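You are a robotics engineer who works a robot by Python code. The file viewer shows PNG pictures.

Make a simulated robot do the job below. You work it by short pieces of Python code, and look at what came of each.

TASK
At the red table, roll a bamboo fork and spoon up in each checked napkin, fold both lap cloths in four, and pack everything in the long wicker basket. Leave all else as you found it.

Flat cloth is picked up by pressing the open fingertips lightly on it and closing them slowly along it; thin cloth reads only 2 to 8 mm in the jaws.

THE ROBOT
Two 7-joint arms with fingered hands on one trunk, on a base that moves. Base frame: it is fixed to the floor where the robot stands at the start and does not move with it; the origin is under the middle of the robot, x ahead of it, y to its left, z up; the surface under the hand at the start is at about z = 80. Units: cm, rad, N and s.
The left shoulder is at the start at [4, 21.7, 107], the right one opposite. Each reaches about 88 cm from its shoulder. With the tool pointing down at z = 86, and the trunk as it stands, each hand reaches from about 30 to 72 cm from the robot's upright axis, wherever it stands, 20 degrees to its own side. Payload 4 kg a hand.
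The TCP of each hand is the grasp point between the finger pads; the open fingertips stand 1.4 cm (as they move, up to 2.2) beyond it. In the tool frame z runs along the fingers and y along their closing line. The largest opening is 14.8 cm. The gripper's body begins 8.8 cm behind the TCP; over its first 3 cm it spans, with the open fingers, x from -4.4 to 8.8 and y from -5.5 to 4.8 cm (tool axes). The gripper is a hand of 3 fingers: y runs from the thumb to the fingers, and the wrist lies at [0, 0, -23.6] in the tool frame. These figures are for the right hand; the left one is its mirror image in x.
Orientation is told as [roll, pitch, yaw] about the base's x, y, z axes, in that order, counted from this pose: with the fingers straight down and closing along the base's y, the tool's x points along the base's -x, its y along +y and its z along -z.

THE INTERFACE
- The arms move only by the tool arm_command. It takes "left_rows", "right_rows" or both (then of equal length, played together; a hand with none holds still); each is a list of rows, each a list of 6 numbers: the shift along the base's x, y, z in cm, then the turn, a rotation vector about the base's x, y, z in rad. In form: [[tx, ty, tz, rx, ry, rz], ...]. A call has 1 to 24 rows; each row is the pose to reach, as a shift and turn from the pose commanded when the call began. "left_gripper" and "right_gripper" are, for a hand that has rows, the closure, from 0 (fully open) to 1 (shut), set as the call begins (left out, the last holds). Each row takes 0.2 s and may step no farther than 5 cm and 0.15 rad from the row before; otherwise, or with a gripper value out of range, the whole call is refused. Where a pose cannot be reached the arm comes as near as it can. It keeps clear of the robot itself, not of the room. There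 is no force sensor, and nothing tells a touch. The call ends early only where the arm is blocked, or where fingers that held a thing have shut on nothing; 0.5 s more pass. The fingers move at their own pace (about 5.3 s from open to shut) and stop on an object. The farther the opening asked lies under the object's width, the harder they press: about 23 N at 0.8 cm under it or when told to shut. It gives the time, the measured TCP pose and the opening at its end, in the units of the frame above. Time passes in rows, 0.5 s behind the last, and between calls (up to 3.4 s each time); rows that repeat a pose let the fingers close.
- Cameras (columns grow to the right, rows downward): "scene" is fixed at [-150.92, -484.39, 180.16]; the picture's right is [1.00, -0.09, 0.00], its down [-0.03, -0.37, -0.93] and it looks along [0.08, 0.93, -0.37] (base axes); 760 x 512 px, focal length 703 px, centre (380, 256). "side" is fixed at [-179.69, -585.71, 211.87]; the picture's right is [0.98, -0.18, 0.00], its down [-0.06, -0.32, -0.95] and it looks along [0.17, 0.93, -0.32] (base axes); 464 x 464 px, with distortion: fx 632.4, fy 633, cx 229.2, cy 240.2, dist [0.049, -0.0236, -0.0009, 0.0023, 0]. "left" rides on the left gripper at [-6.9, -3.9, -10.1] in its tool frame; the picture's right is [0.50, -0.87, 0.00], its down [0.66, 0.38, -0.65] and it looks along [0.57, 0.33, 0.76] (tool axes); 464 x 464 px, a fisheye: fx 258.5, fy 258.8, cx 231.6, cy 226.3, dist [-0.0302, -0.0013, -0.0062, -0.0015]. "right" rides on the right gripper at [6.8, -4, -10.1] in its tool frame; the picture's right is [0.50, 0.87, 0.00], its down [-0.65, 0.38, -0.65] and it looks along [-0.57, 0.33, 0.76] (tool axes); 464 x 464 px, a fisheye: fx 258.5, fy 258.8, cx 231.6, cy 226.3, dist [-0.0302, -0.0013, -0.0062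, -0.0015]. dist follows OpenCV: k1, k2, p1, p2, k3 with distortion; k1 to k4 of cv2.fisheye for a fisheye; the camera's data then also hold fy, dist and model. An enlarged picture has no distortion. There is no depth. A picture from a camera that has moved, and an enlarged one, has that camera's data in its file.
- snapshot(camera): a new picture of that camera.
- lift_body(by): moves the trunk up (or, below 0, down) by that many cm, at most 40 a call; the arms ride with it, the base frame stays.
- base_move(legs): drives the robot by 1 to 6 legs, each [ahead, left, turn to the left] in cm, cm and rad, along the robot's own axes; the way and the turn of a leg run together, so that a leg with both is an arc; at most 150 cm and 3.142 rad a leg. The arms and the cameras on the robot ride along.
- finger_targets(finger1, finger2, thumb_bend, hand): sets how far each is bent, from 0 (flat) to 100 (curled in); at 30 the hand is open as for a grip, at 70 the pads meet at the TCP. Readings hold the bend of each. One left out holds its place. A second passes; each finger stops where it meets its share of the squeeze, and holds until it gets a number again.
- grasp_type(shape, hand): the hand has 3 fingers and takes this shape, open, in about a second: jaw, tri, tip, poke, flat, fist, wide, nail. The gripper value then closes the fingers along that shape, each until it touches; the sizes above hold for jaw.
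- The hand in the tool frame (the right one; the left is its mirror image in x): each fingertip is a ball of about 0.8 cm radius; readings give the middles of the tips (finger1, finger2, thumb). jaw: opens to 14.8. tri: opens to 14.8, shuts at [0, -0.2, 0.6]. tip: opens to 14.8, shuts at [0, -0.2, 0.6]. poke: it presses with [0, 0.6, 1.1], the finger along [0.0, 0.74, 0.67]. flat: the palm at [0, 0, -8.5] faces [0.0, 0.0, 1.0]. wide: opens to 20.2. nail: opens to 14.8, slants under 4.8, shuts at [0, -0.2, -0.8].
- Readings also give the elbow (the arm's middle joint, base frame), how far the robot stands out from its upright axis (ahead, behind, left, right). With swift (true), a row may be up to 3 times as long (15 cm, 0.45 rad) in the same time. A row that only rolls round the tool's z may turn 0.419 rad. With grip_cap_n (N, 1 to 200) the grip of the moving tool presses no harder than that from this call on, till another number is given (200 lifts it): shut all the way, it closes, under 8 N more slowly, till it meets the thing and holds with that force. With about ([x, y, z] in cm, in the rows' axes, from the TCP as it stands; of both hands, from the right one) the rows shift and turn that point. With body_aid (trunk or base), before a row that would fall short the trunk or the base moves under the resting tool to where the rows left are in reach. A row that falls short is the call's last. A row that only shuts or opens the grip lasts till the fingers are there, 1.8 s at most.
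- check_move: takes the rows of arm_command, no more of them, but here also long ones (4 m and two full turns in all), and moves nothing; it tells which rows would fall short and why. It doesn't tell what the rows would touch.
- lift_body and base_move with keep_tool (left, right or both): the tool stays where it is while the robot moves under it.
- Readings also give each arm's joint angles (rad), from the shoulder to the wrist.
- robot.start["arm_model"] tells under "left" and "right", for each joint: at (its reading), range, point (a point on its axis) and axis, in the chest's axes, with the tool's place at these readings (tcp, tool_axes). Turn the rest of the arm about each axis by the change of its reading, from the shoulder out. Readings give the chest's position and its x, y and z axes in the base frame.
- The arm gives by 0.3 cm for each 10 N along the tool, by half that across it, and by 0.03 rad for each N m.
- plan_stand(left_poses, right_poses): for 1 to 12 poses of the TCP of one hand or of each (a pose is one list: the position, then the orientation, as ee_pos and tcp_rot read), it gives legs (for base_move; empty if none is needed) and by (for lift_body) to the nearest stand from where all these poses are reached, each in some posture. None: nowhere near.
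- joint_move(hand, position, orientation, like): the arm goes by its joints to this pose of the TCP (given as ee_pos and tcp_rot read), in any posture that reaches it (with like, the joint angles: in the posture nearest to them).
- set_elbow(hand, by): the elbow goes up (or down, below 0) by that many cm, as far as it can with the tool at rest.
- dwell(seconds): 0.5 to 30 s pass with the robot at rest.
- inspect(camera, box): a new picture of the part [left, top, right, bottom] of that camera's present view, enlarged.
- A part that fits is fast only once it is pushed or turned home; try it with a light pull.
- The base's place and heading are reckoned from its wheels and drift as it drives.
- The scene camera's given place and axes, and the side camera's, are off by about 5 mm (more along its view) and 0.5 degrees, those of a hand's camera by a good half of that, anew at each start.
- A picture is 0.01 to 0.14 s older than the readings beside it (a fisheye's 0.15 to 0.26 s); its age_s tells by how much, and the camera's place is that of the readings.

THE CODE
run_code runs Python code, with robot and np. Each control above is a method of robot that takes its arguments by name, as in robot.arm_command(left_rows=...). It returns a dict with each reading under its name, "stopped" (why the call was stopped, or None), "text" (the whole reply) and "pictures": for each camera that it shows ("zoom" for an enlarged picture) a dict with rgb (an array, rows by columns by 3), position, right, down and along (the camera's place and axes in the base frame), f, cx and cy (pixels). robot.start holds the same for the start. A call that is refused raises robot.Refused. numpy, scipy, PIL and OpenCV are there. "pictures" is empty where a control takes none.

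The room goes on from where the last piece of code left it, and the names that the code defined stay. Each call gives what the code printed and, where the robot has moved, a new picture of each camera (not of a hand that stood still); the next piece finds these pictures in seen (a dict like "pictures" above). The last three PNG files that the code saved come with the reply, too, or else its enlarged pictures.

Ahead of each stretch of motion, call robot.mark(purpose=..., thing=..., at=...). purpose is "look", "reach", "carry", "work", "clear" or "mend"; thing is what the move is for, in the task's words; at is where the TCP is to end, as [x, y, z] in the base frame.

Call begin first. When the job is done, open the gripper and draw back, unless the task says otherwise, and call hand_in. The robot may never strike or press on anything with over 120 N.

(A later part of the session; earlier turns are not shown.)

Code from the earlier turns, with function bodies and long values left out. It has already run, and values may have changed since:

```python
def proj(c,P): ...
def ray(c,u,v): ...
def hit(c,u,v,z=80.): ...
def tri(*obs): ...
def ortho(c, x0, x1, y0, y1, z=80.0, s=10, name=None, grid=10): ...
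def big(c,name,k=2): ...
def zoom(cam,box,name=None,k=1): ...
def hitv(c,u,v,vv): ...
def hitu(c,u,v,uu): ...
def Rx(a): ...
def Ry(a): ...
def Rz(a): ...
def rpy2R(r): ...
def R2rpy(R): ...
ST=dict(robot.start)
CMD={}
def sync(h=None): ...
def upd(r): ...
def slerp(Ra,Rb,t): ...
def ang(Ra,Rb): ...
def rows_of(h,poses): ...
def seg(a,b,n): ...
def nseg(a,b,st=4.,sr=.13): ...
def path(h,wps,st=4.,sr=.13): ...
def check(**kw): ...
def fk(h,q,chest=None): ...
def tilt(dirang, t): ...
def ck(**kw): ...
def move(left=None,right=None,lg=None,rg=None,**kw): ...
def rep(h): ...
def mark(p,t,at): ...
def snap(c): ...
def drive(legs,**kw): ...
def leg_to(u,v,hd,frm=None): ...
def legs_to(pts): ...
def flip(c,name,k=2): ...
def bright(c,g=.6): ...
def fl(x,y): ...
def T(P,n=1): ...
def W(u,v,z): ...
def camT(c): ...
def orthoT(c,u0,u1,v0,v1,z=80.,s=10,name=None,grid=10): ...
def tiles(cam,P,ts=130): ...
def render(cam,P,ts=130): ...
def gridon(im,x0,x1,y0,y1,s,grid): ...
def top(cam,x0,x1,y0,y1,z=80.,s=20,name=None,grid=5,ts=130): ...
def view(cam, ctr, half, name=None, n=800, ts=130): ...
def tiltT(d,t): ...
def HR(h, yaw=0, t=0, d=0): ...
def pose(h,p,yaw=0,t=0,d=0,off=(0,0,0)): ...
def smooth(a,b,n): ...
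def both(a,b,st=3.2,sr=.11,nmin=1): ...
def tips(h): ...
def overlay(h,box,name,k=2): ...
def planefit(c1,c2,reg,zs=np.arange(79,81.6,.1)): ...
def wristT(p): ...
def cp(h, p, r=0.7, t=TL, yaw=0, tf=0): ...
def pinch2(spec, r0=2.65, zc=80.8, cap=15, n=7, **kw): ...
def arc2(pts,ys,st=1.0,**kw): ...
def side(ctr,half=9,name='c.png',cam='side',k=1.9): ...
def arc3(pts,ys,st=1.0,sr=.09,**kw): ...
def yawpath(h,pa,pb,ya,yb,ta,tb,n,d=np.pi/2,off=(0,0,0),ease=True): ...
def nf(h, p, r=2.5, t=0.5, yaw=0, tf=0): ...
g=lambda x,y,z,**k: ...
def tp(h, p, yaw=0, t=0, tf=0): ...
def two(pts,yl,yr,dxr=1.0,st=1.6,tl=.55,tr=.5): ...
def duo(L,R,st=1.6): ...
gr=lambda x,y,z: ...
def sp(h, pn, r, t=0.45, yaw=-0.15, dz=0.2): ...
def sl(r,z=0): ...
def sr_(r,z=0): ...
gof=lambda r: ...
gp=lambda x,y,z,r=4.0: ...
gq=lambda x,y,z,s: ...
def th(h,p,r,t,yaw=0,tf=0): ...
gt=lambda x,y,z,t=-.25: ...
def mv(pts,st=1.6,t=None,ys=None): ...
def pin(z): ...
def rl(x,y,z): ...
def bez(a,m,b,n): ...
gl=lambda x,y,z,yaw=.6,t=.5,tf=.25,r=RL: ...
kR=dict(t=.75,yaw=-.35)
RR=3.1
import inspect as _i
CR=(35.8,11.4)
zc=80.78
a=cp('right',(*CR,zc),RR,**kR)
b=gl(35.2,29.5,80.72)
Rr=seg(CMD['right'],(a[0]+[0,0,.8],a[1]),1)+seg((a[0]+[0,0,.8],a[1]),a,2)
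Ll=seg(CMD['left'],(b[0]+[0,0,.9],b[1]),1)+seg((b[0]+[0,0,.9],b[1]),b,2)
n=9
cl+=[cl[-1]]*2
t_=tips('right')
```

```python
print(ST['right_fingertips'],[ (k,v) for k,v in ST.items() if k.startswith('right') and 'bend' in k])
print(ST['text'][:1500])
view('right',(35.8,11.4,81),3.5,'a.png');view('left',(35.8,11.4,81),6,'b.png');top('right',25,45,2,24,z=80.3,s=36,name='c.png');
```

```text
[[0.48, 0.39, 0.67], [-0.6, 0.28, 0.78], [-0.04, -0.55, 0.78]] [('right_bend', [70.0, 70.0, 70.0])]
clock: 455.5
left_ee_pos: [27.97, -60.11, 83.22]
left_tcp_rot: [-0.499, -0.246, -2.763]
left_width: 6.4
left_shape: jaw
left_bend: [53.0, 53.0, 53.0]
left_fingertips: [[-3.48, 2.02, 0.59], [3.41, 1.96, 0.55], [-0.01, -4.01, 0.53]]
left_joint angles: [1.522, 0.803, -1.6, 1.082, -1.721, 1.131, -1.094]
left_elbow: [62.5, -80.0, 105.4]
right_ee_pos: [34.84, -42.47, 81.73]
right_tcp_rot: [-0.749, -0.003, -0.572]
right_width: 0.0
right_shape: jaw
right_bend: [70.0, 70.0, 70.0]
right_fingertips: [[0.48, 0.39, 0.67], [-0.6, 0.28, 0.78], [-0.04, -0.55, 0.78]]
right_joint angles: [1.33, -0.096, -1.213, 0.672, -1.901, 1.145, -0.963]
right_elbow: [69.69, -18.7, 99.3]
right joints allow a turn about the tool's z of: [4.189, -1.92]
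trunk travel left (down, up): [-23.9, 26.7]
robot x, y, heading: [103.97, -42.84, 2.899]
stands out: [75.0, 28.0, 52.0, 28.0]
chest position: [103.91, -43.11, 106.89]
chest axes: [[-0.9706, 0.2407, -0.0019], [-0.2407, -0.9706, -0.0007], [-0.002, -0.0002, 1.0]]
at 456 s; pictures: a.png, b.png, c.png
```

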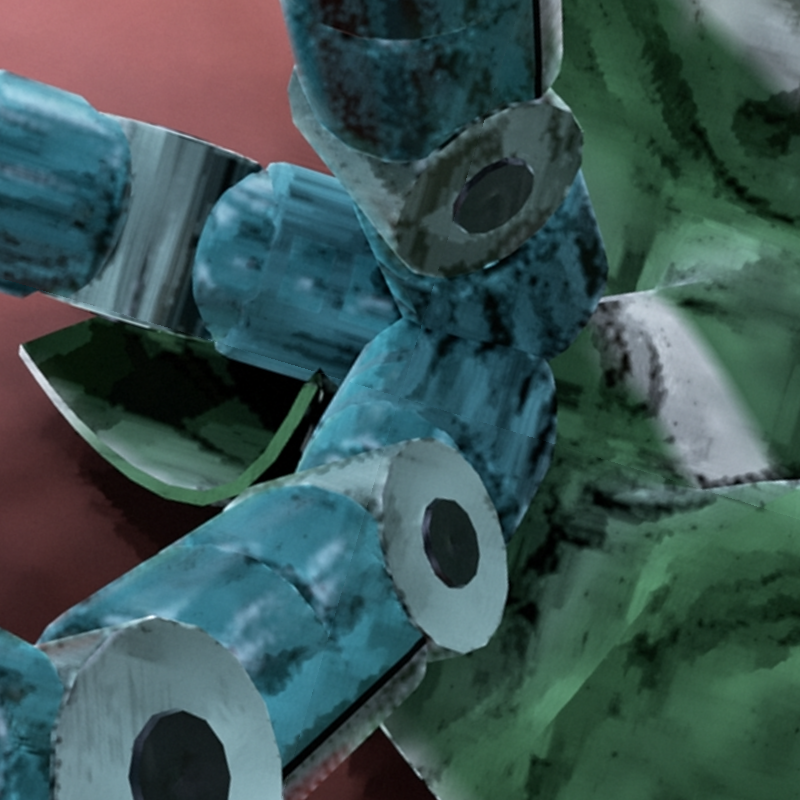

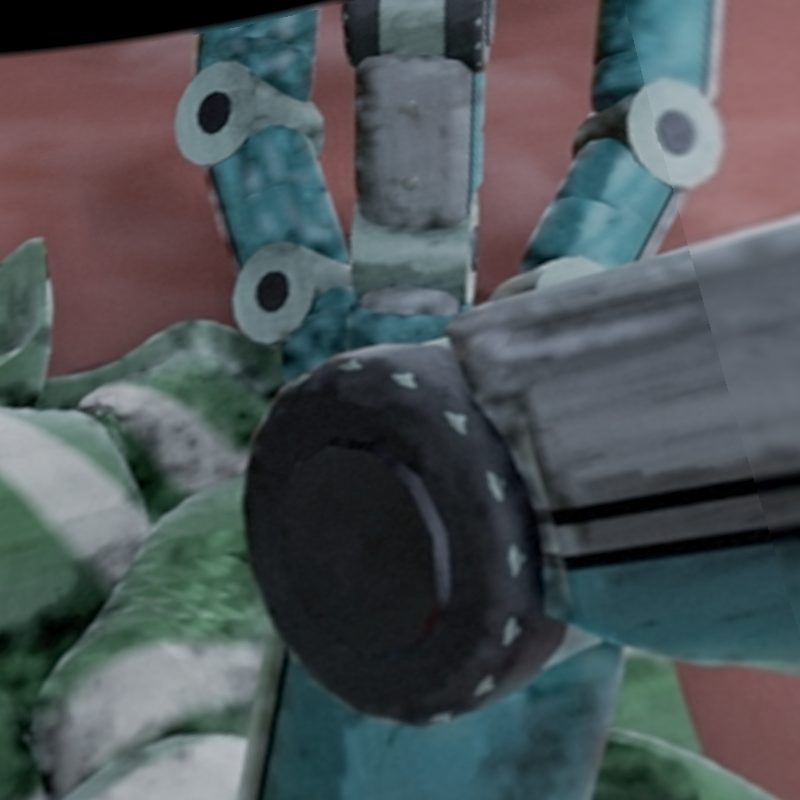

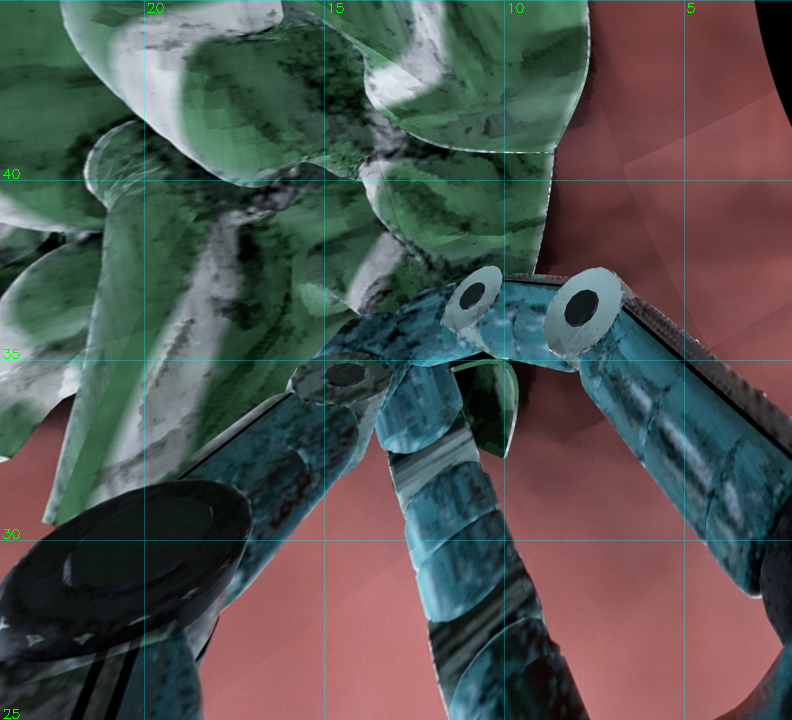

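```python
mark('work','green lap cloth',W(35,9.5,83.5))
Rr=[cp('right',(35.8,11.4,81.3),.7,**kR),cp('right',(35.6,11.0,82.0),.7,**kR),cp('right',(35.2,10.3,82.8),.7,**kR),cp('right',(34.8,9.5,83.4),.7,**kR)]
move(right=Rr)
t_=tips('right');print(t_,np.linalg.norm(t_[0]-t_[1]),ST['right_bend'])
view('right',(35,10,82.5),7,'a.png');view('left',(35,10,82.5),9,'b.png');
```

```text
right tcp [34.7  9.4 84.2] err [ 0.04 -0.06  0.08] 0.004 w 0.0 elbow [  7.3 -23.4  99.8] q [1.349, 0.01, -1.234, 0.876, -1.932, 1.178, -0.841]
[[35.42  9.39 83.26]
 [34.15  9.85 83.36]
 [35.04 10.31 84.13]] 1.3544371524733092 [69.0, 69.0, 70.0]
at 457 s; pictures: scene, right, side, a.png, b.png
```

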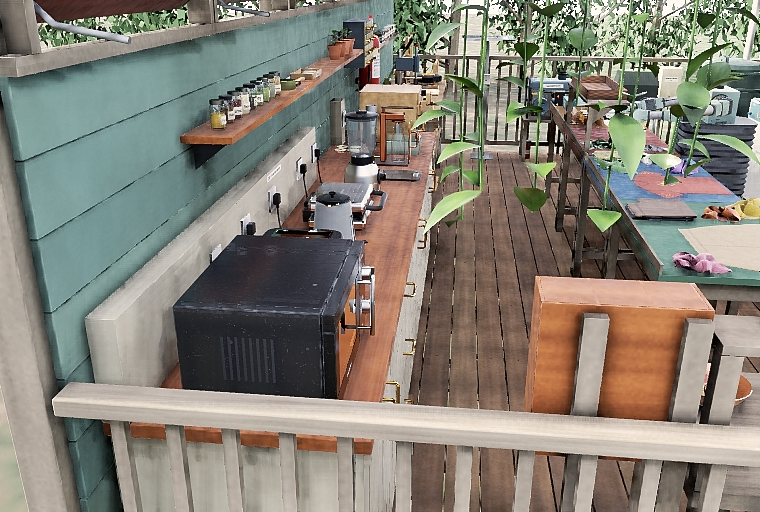

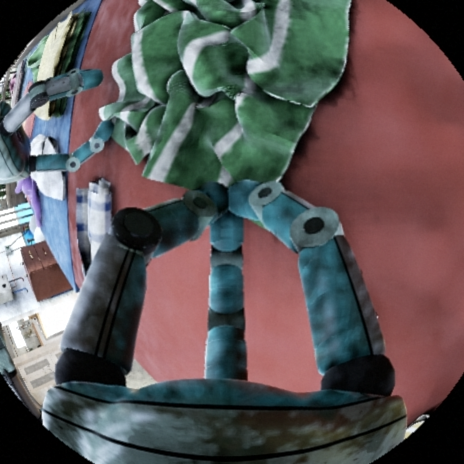

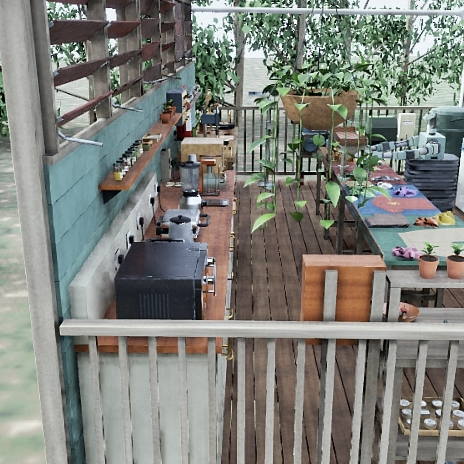

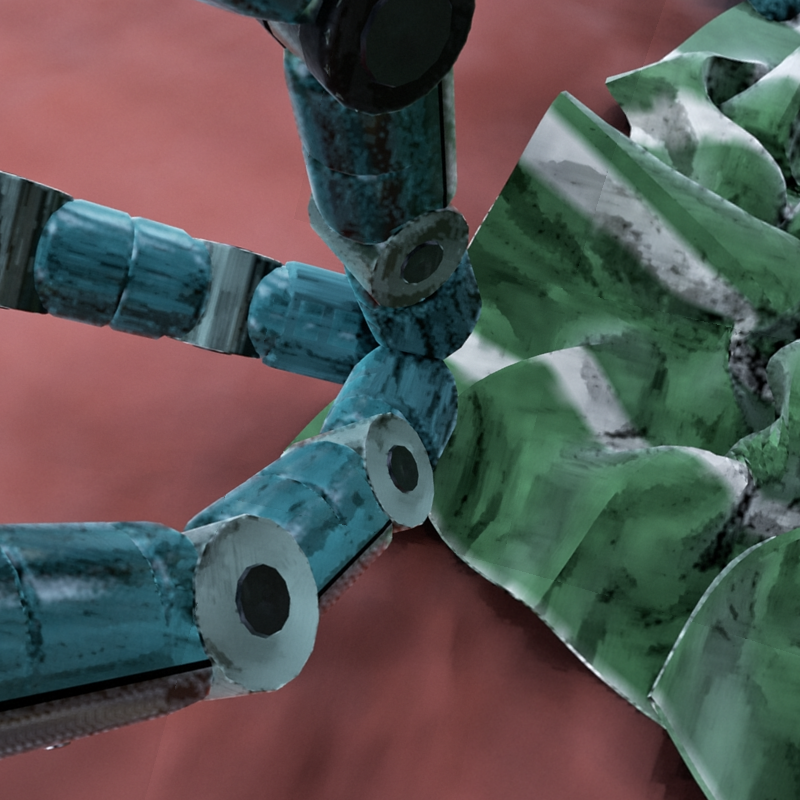

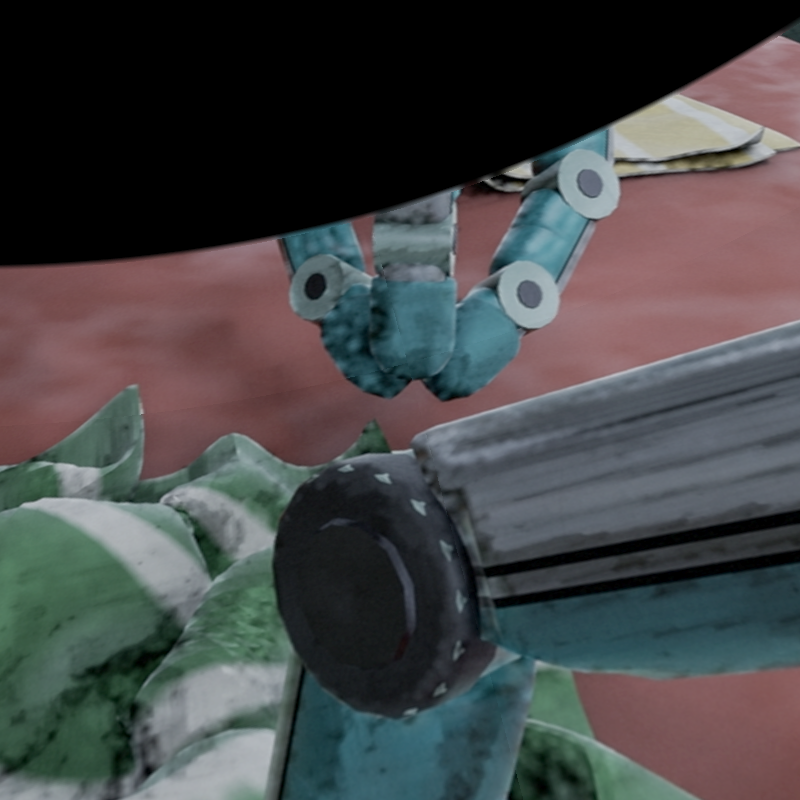

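```python
mark('mend','green lap cloth',W(36,11.3,84))
RR=3.5
a=cp('right',(36.2,11.2,83.2),RR,**kR)
move(right=seg(CMD['right'],a,4)+[a]*4,rg=gof(RR))
print(tips('right'))
top('right',27,47,2,24,z=80.3,s=40,name='a.png',grid=2);view('left',(35.5,11,81),7,'b.png');view('right',(36,11,81),7,'c.png');
```

```text
right tcp [36.5 12.1 84.9] err [ 0.   -0.04  0.06] 0.005 w 5.4 elbow [  7.  -17.8 101.8] q [1.4, -0.143, -1.21, 0.576, -1.869, 1.192, -1.011]
[[39.05 10.18 83.26]
 [33.23 12.34 83.31]
 [37.52 14.76 86.86]]
at 459 s; pictures: scene, right, side, a.png, b.png, c.png
```

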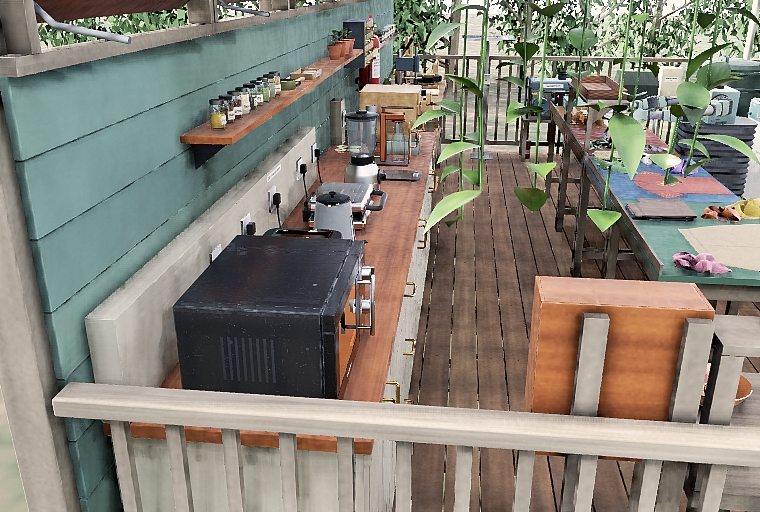

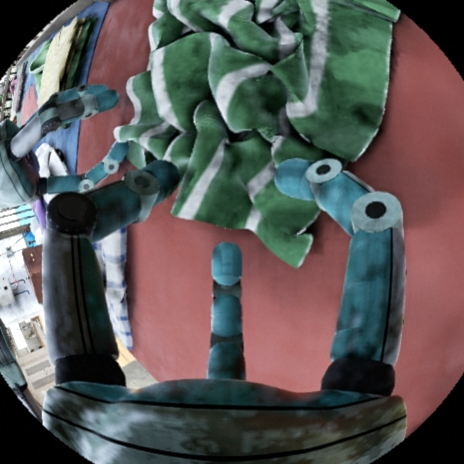

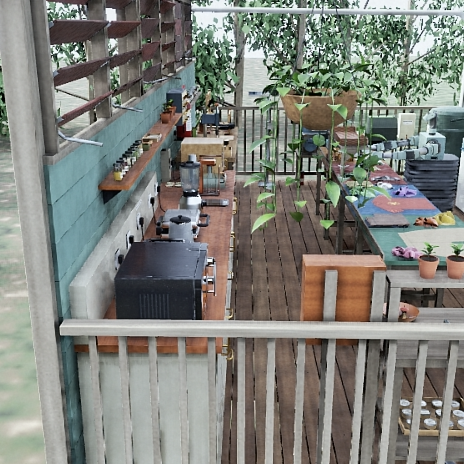

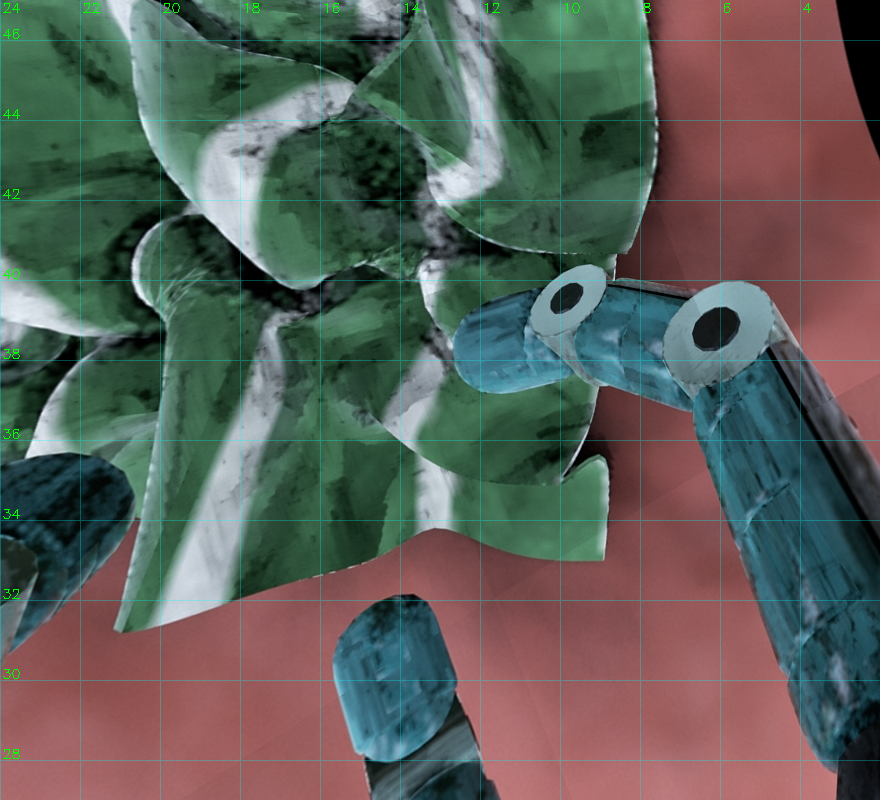

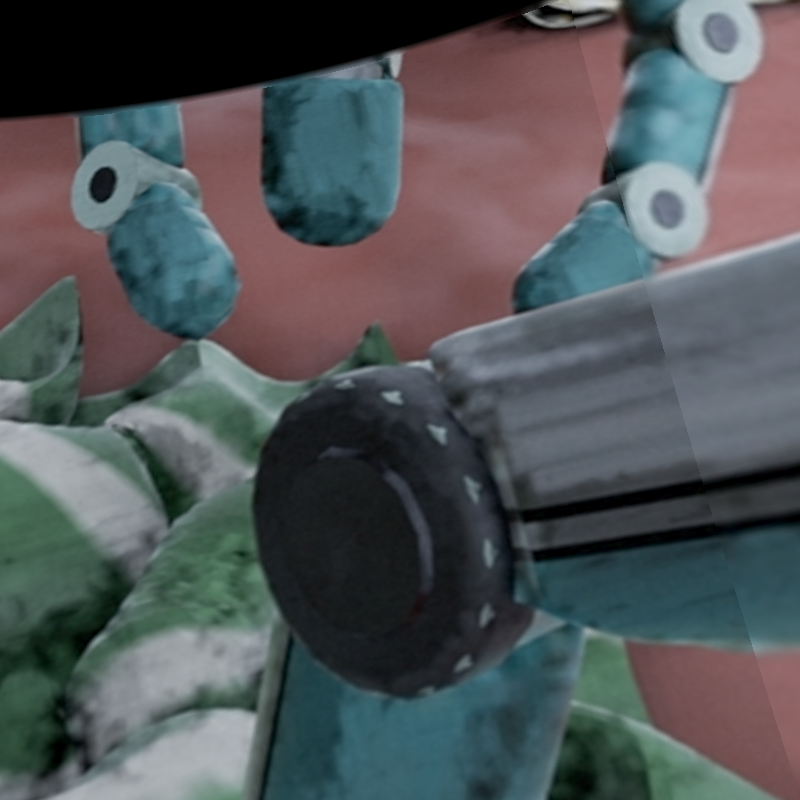

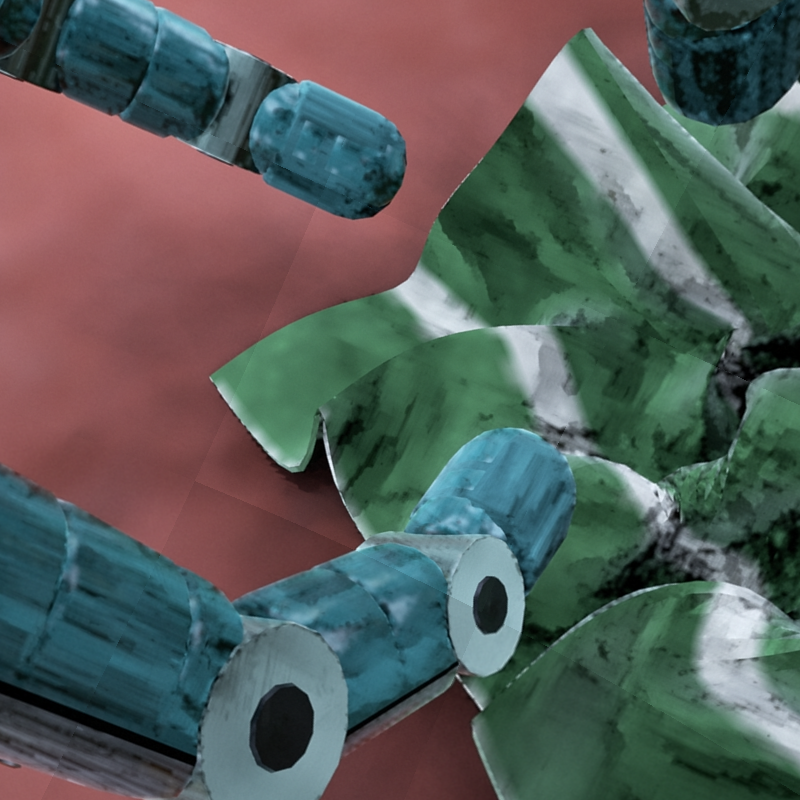

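```python
cL=view('left',(35.5,11,81),7,'b.png');cR=view('right',(36,11,81),7,'c.png')
print(T(cL['position']),T(cR['position']))
for uv in [(320,411),(212,378),(296,470),(415,345),(520,326),(460,675)]:
    d=ray(cR,*uv) if 0 else None
    c=cR;d=c['along']+(uv[0]-c['cx'])/c['f']*c['right']+(uv[1]-c['cy'])/c['f']*c['down']
    print(uv,[T(c['position']+d*(z-c['position'][2])/d[2]).tolist() for z in(80.2,81,81.5,82,82.5)])
for uv in [(200,342),(375,325)]:
    c=cL;d=c['along']+(uv[0]-c['cx'])/c['f']*c['right']+(uv[1]-c['cy'])/c['f']*c['down']
    print(uv,[T(c['position']+d*(z-c['position'][2])/d[2]).tolist() for z in(80.2,81,81.5,82,82.5)])
```

```text
[41.  33.5 95.4] [41.5  6.1 95. ]
(320, 411) [[34.9, 10.0, 80.2], [35.2, 9.8, 81.0], [35.5, 9.7, 81.5], [35.7, 9.6, 82.0], [35.9, 9.4, 82.5]]
(212, 378) [[33.0, 9.0, 80.2], [33.5, 8.8, 81.0], [33.7, 8.7, 81.5], [34.0, 8.6, 82.0], [34.3, 8.5, 82.5]]
(296, 470) [[35.5, 9.0, 80.2], [35.8, 8.8, 81.0], [36.0, 8.7, 81.5], [36.2, 8.6, 82.0], [36.4, 8.5, 82.5]]
(415, 345) [[35.0, 12.3, 80.2], [35.3, 11.9, 81.0], [35.6, 11.7, 81.5], [35.8, 11.5, 82.0], [36.0, 11.3, 82.5]]
(520, 326) [[36.0, 14.1, 80.2], [36.3, 13.7, 81.0], [36.5, 13.4, 81.5], [36.7, 13.1, 82.0], [36.9, 12.8, 82.5]]
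(460, 675) [[40.0, 8.7, 80.2], [40.1, 8.6, 81.0], [40.2, 8.5, 81.5], [40.2, 8.4, 82.0], [40.3, 8.3, 82.5]]
(200, 342) [[38.5, 6.7, 80.2], [38.6, 8.1, 81.0], [38.7, 9.0, 81.5], [38.8, 9.9, 82.0], [38.9, 10.8, 82.5]]
(375, 325) [[35.0, 6.9, 80.2], [35.3, 8.3, 81.0], [35.5, 9.1, 81.5], [35.7, 10.0, 82.0], [35.9, 10.9, 82.5]]
at 459 s; pictures: b.png, c.png
```

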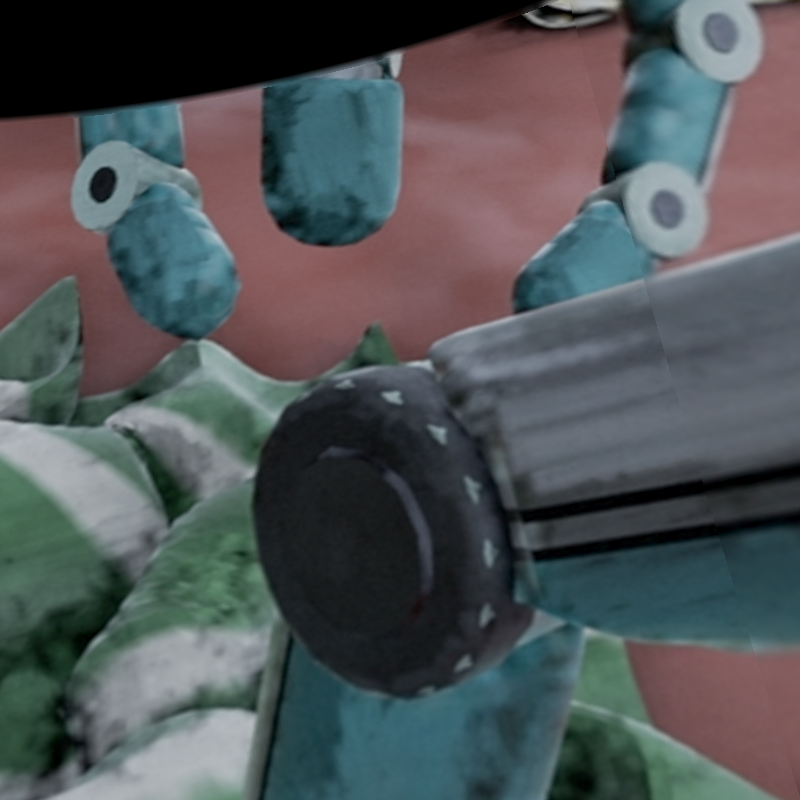

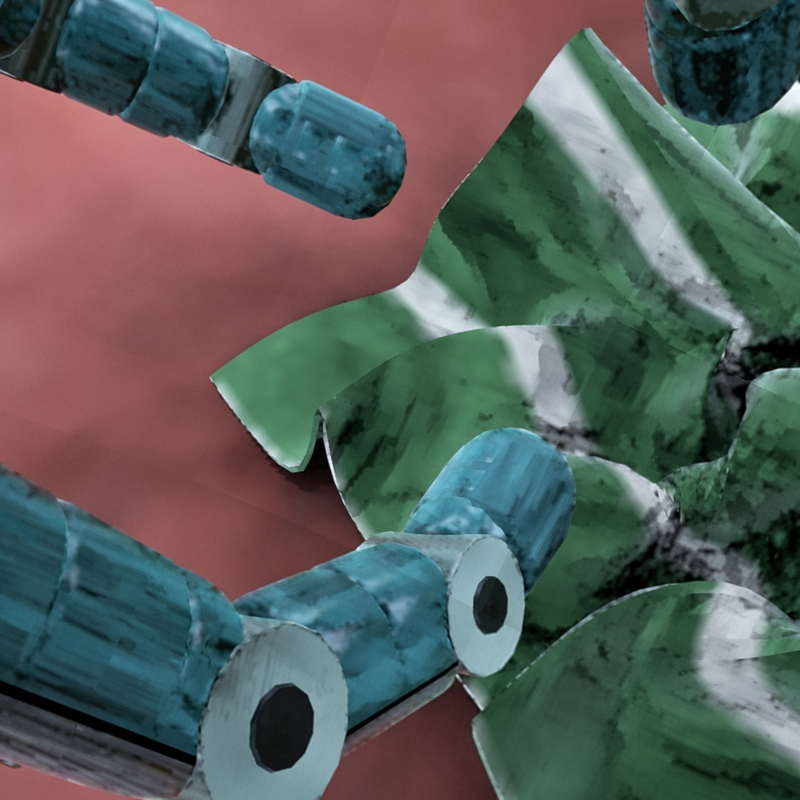

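```python
RR=3.1;CR=(36.35,10.75);zc=80.78
a=cp('right',(*CR,zc),RR,**kR)
mark('mend','green lap cloth',a[0])
Rr=seg(CMD['right'],(a[0]+[0,0,1.0],a[1]),2)+seg((a[0]+[0,0,1.0],a[1]),a,2)
move(right=Rr,rg=gof(RR))
print(tips('right'))
n=9
cl=[cp('right',(CR[0]-.2*s,CR[1],zc),RR+(.7-RR)*s,**kR) for s in np.arange(1,n+1)/n];cl+=[cl[-1]]*2
move(right=cl,rg=1,grip_cap_n=15)
t_=tips('right');print(t_,np.linalg.norm(t_[0]-t_[1]),ST['right_bend'])
view('right',(36,10.7,81),5,'a.png');
```

```text
right tcp [36.6 11.5 82.4] err [-0.02 -0.07  0.14] 0.004 w 4.51 elbow [  6.8 -17.8 100.5] q [1.361, -0.143, -1.206, 0.55, -1.859, 1.161, -1.049]
[[38.91  9.86 80.95]
 [33.85 11.79 80.93]
 [37.47 14.09 84.17]]
right tcp [36.1 10.7 81.8] err [ 0.01 -0.06  0.3 ] 0.002 w 0.0 elbow [  6.9 -19.7  99.5] q [1.335, -0.089, -1.218, 0.654, -1.876, 1.147, -0.991]
[[36.83 10.79 81.2 ]
 [35.1  11.17 81.01]
 [36.4  11.44 81.61]] 1.7814039407164195 [70.0, 68.0, 70.0]
at 463 s; pictures: scene, right, side, a.png
```

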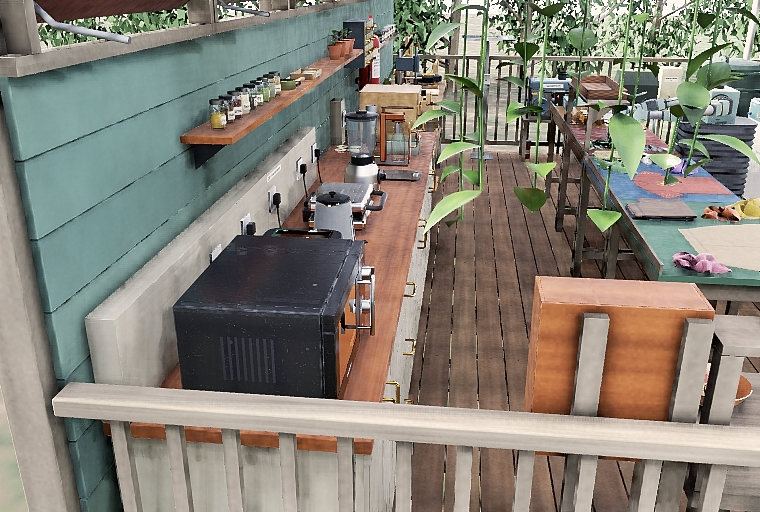

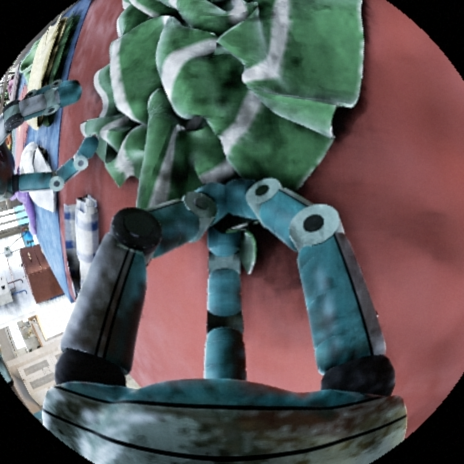

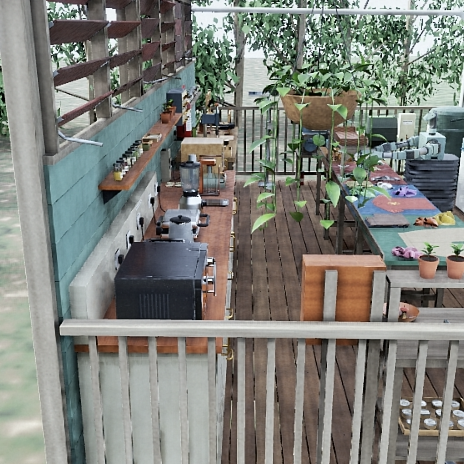

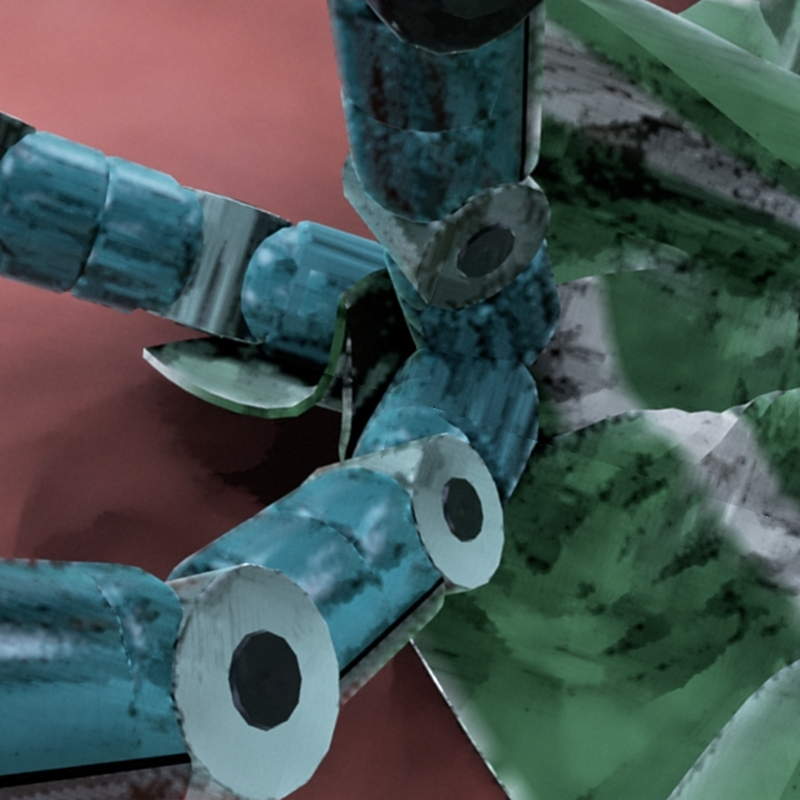

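```python
mark('work','green lap cloth',W(30,-1,84.5))
L=[gl(35.2,29.5,80.72),gl(34.8,27.5,80.72,yaw=.52),gl(33.3,23.5,80.72,yaw=.35),gl(31.5,21.8,80.72,yaw=.25)]
R_=[cp('right',(35.9,10.2,81.8),.7,**kR),cp('right',(34.2,5.5,83.2),.7,t=.72,yaw=-.28),cp('right',(31.5,-.5,83.8),.7,t=.66,yaw=-.18),cp('right',(30.5,-3.2,84),.7,t=.62,yaw=-.12)]
move(**duo(L,R_,1.3))
t_=tips('right');print(t_,np.linalg.norm(t_[0]-t_[1]),tips('left'))
top('left',18,58,-8,36,z=80.3,s=20,name='a.png');top('right',18,58,-12,32,z=80.3,s=20,name='b.png');
```

```text
left tcp [34.8 21.3 83.2] err [-0.07 -0.14  0.21] 0.007 w 6.37 elbow [  1.   41.2 105.3] q [1.517, 0.778, -1.588, 1.243, -1.663, 1.183, -1.299]
right tcp [30.4 -3.2 84.8] err [ 0.07 -0.06  0.08] 0.004 w 0.0 elbow [  6.6 -33.9 101.7] q [1.405, 0.304, -1.319, 1.124, -1.806, 1.431, -1.15]
[[31.11 -3.   84.16]
 [29.34 -3.02 83.9 ]
 [30.51 -2.44 84.49]] 1.7891059219621386 [[38.05 23.64 82.63]
 [31.67 21.93 80.89]
 [35.41 17.53 84.64]]
at 467 s; pictures: scene, right, left, side, a.png, b.png
```

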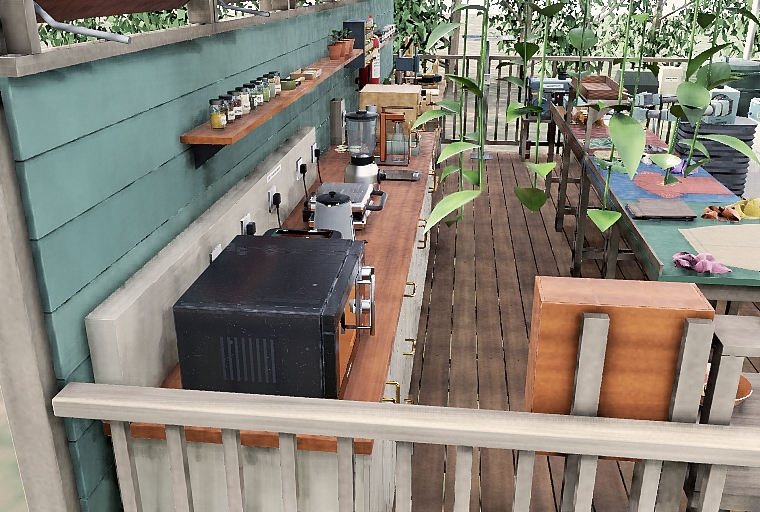

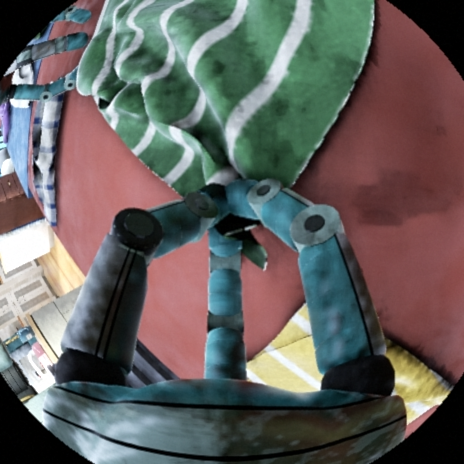

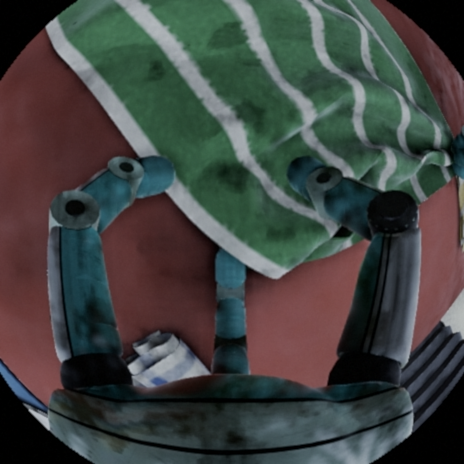

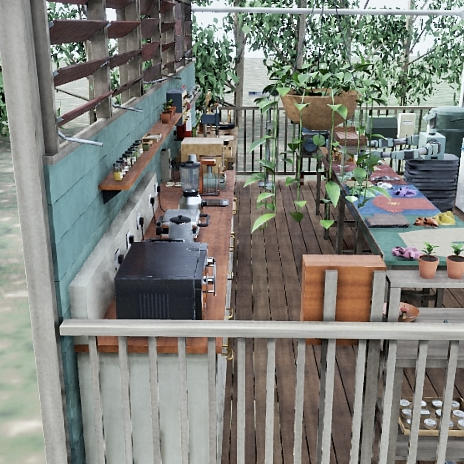

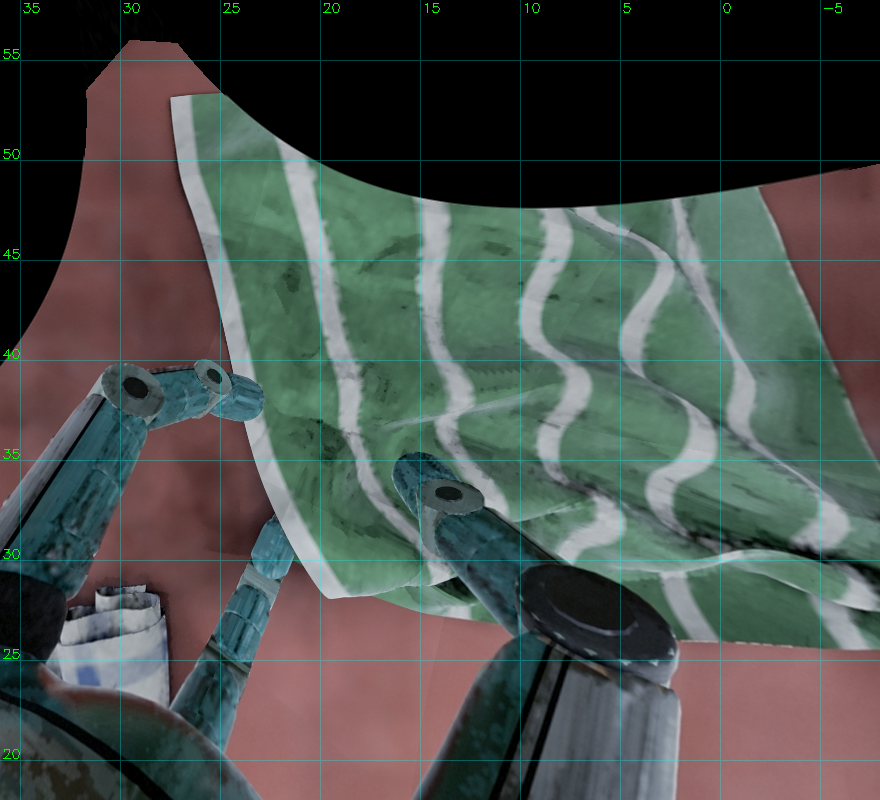

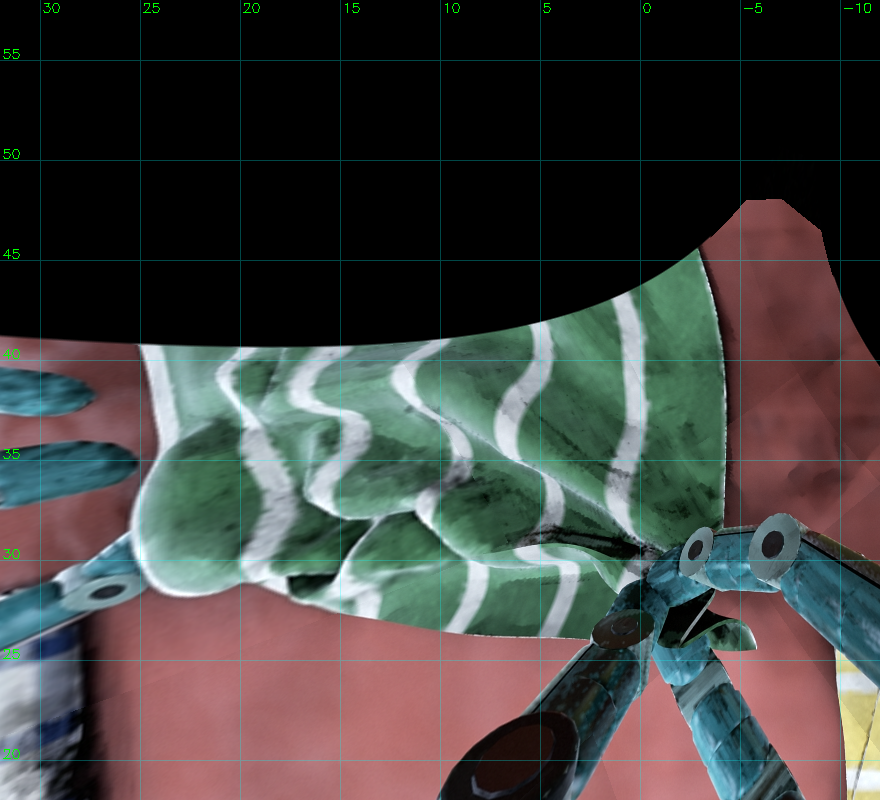

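```python
view('left',(30.5,19,81.5),8,'a.png');view('right',(30.5,19,81.5),8,'b.png');side((30,19,82),9,'c.png');
```

```text
at 467 s; pictures: a.png, b.png, c.png
```

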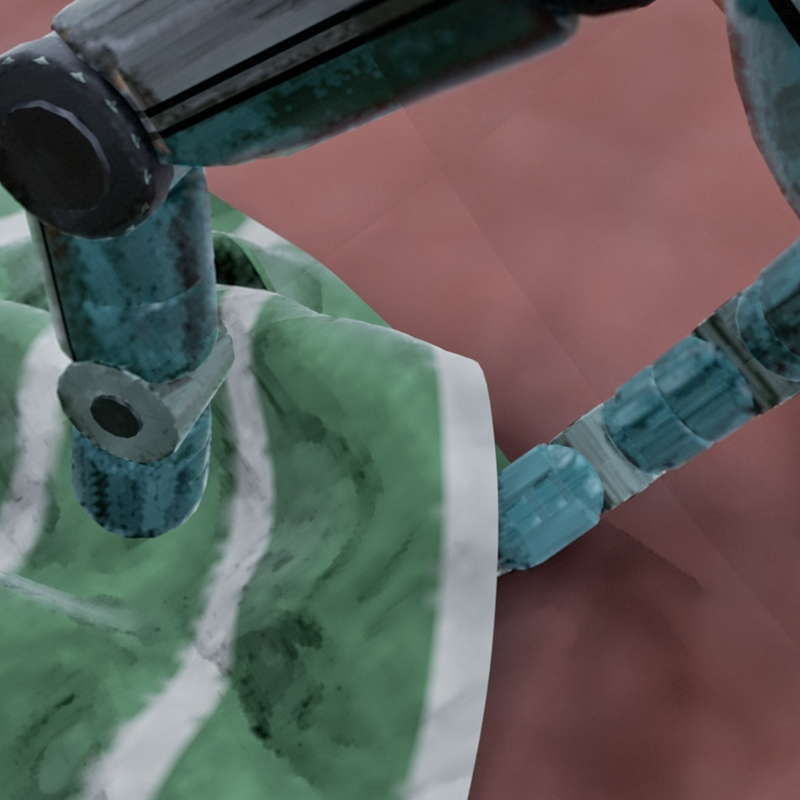

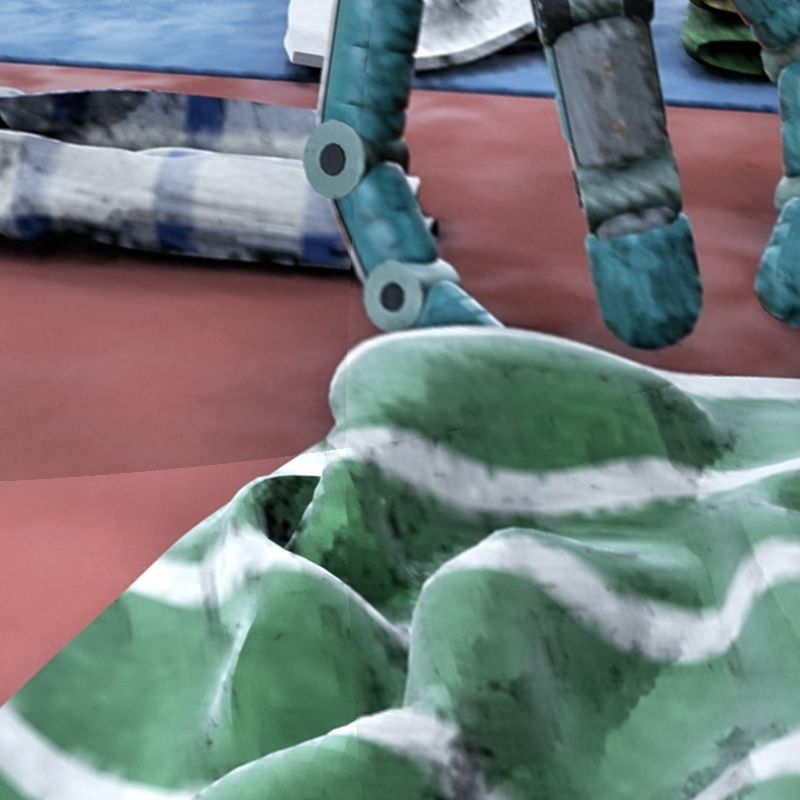

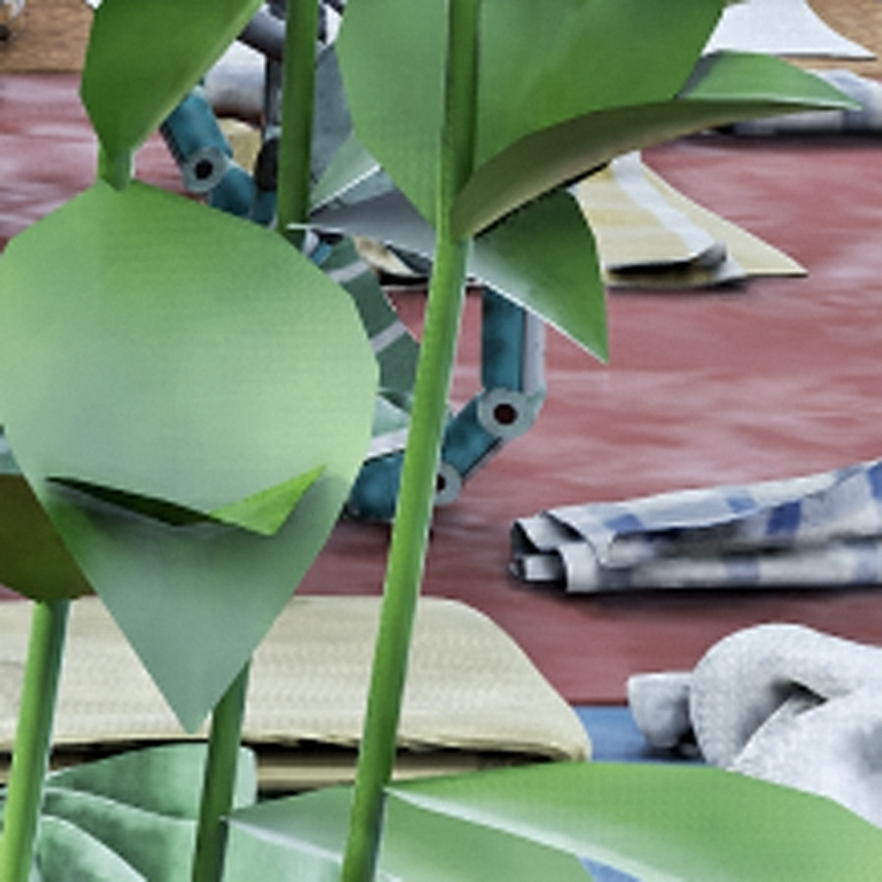

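```python
mark('work','green lap cloth',W(23,19,82))
L=[gl(29.5,20.7,80.68,yaw=.2),gl(25.5,19.6,80.68,yaw=.1),gl(22,19,80.68,yaw=0)]
R_=[cp('right',(30.5,-2.9,84),.7,t=.62,yaw=-.12),cp('right',(30.3,-2.8,84),.7,t=.62,yaw=-.1),cp('right',(29.8,-2.8,84),.7,t=.62,yaw=-.08)]
move(**duo(L,R_,1.3))
t_=tips('right');print(t_,np.linalg.norm(t_[0]-t_[1]),tips('left'))
top('left',12,50,-8,32,z=80.3,s=22,name='a.png');view('right',(25,17,81.5),10,'b.png');
```

```text
left tcp [25.  17.6 83.2] err [-0.05 -0.05  0.22] 0.004 w 6.4 elbow [ -2.7  45.3 105.8] q [1.532, 0.93, -1.625, 1.646, -1.667, 1.155, -1.297]
right tcp [29.8 -2.9 84.7] err [0.02 0.01 0.04] 0.003 w 0.0 elbow [  6.6 -33.8 101.7] q [1.405, 0.3, -1.323, 1.129, -1.796, 1.442, -1.185]
[[30.46 -2.8  83.95]
 [28.71 -2.73 83.86]
 [29.85 -2.1  84.45]] 1.753710352367232 [[28.77 19.08 82.63]
 [22.17 19.02 80.85]
 [24.67 13.82 84.6 ]]
at 469 s; pictures: scene, right, left, side, a.png, b.png
```

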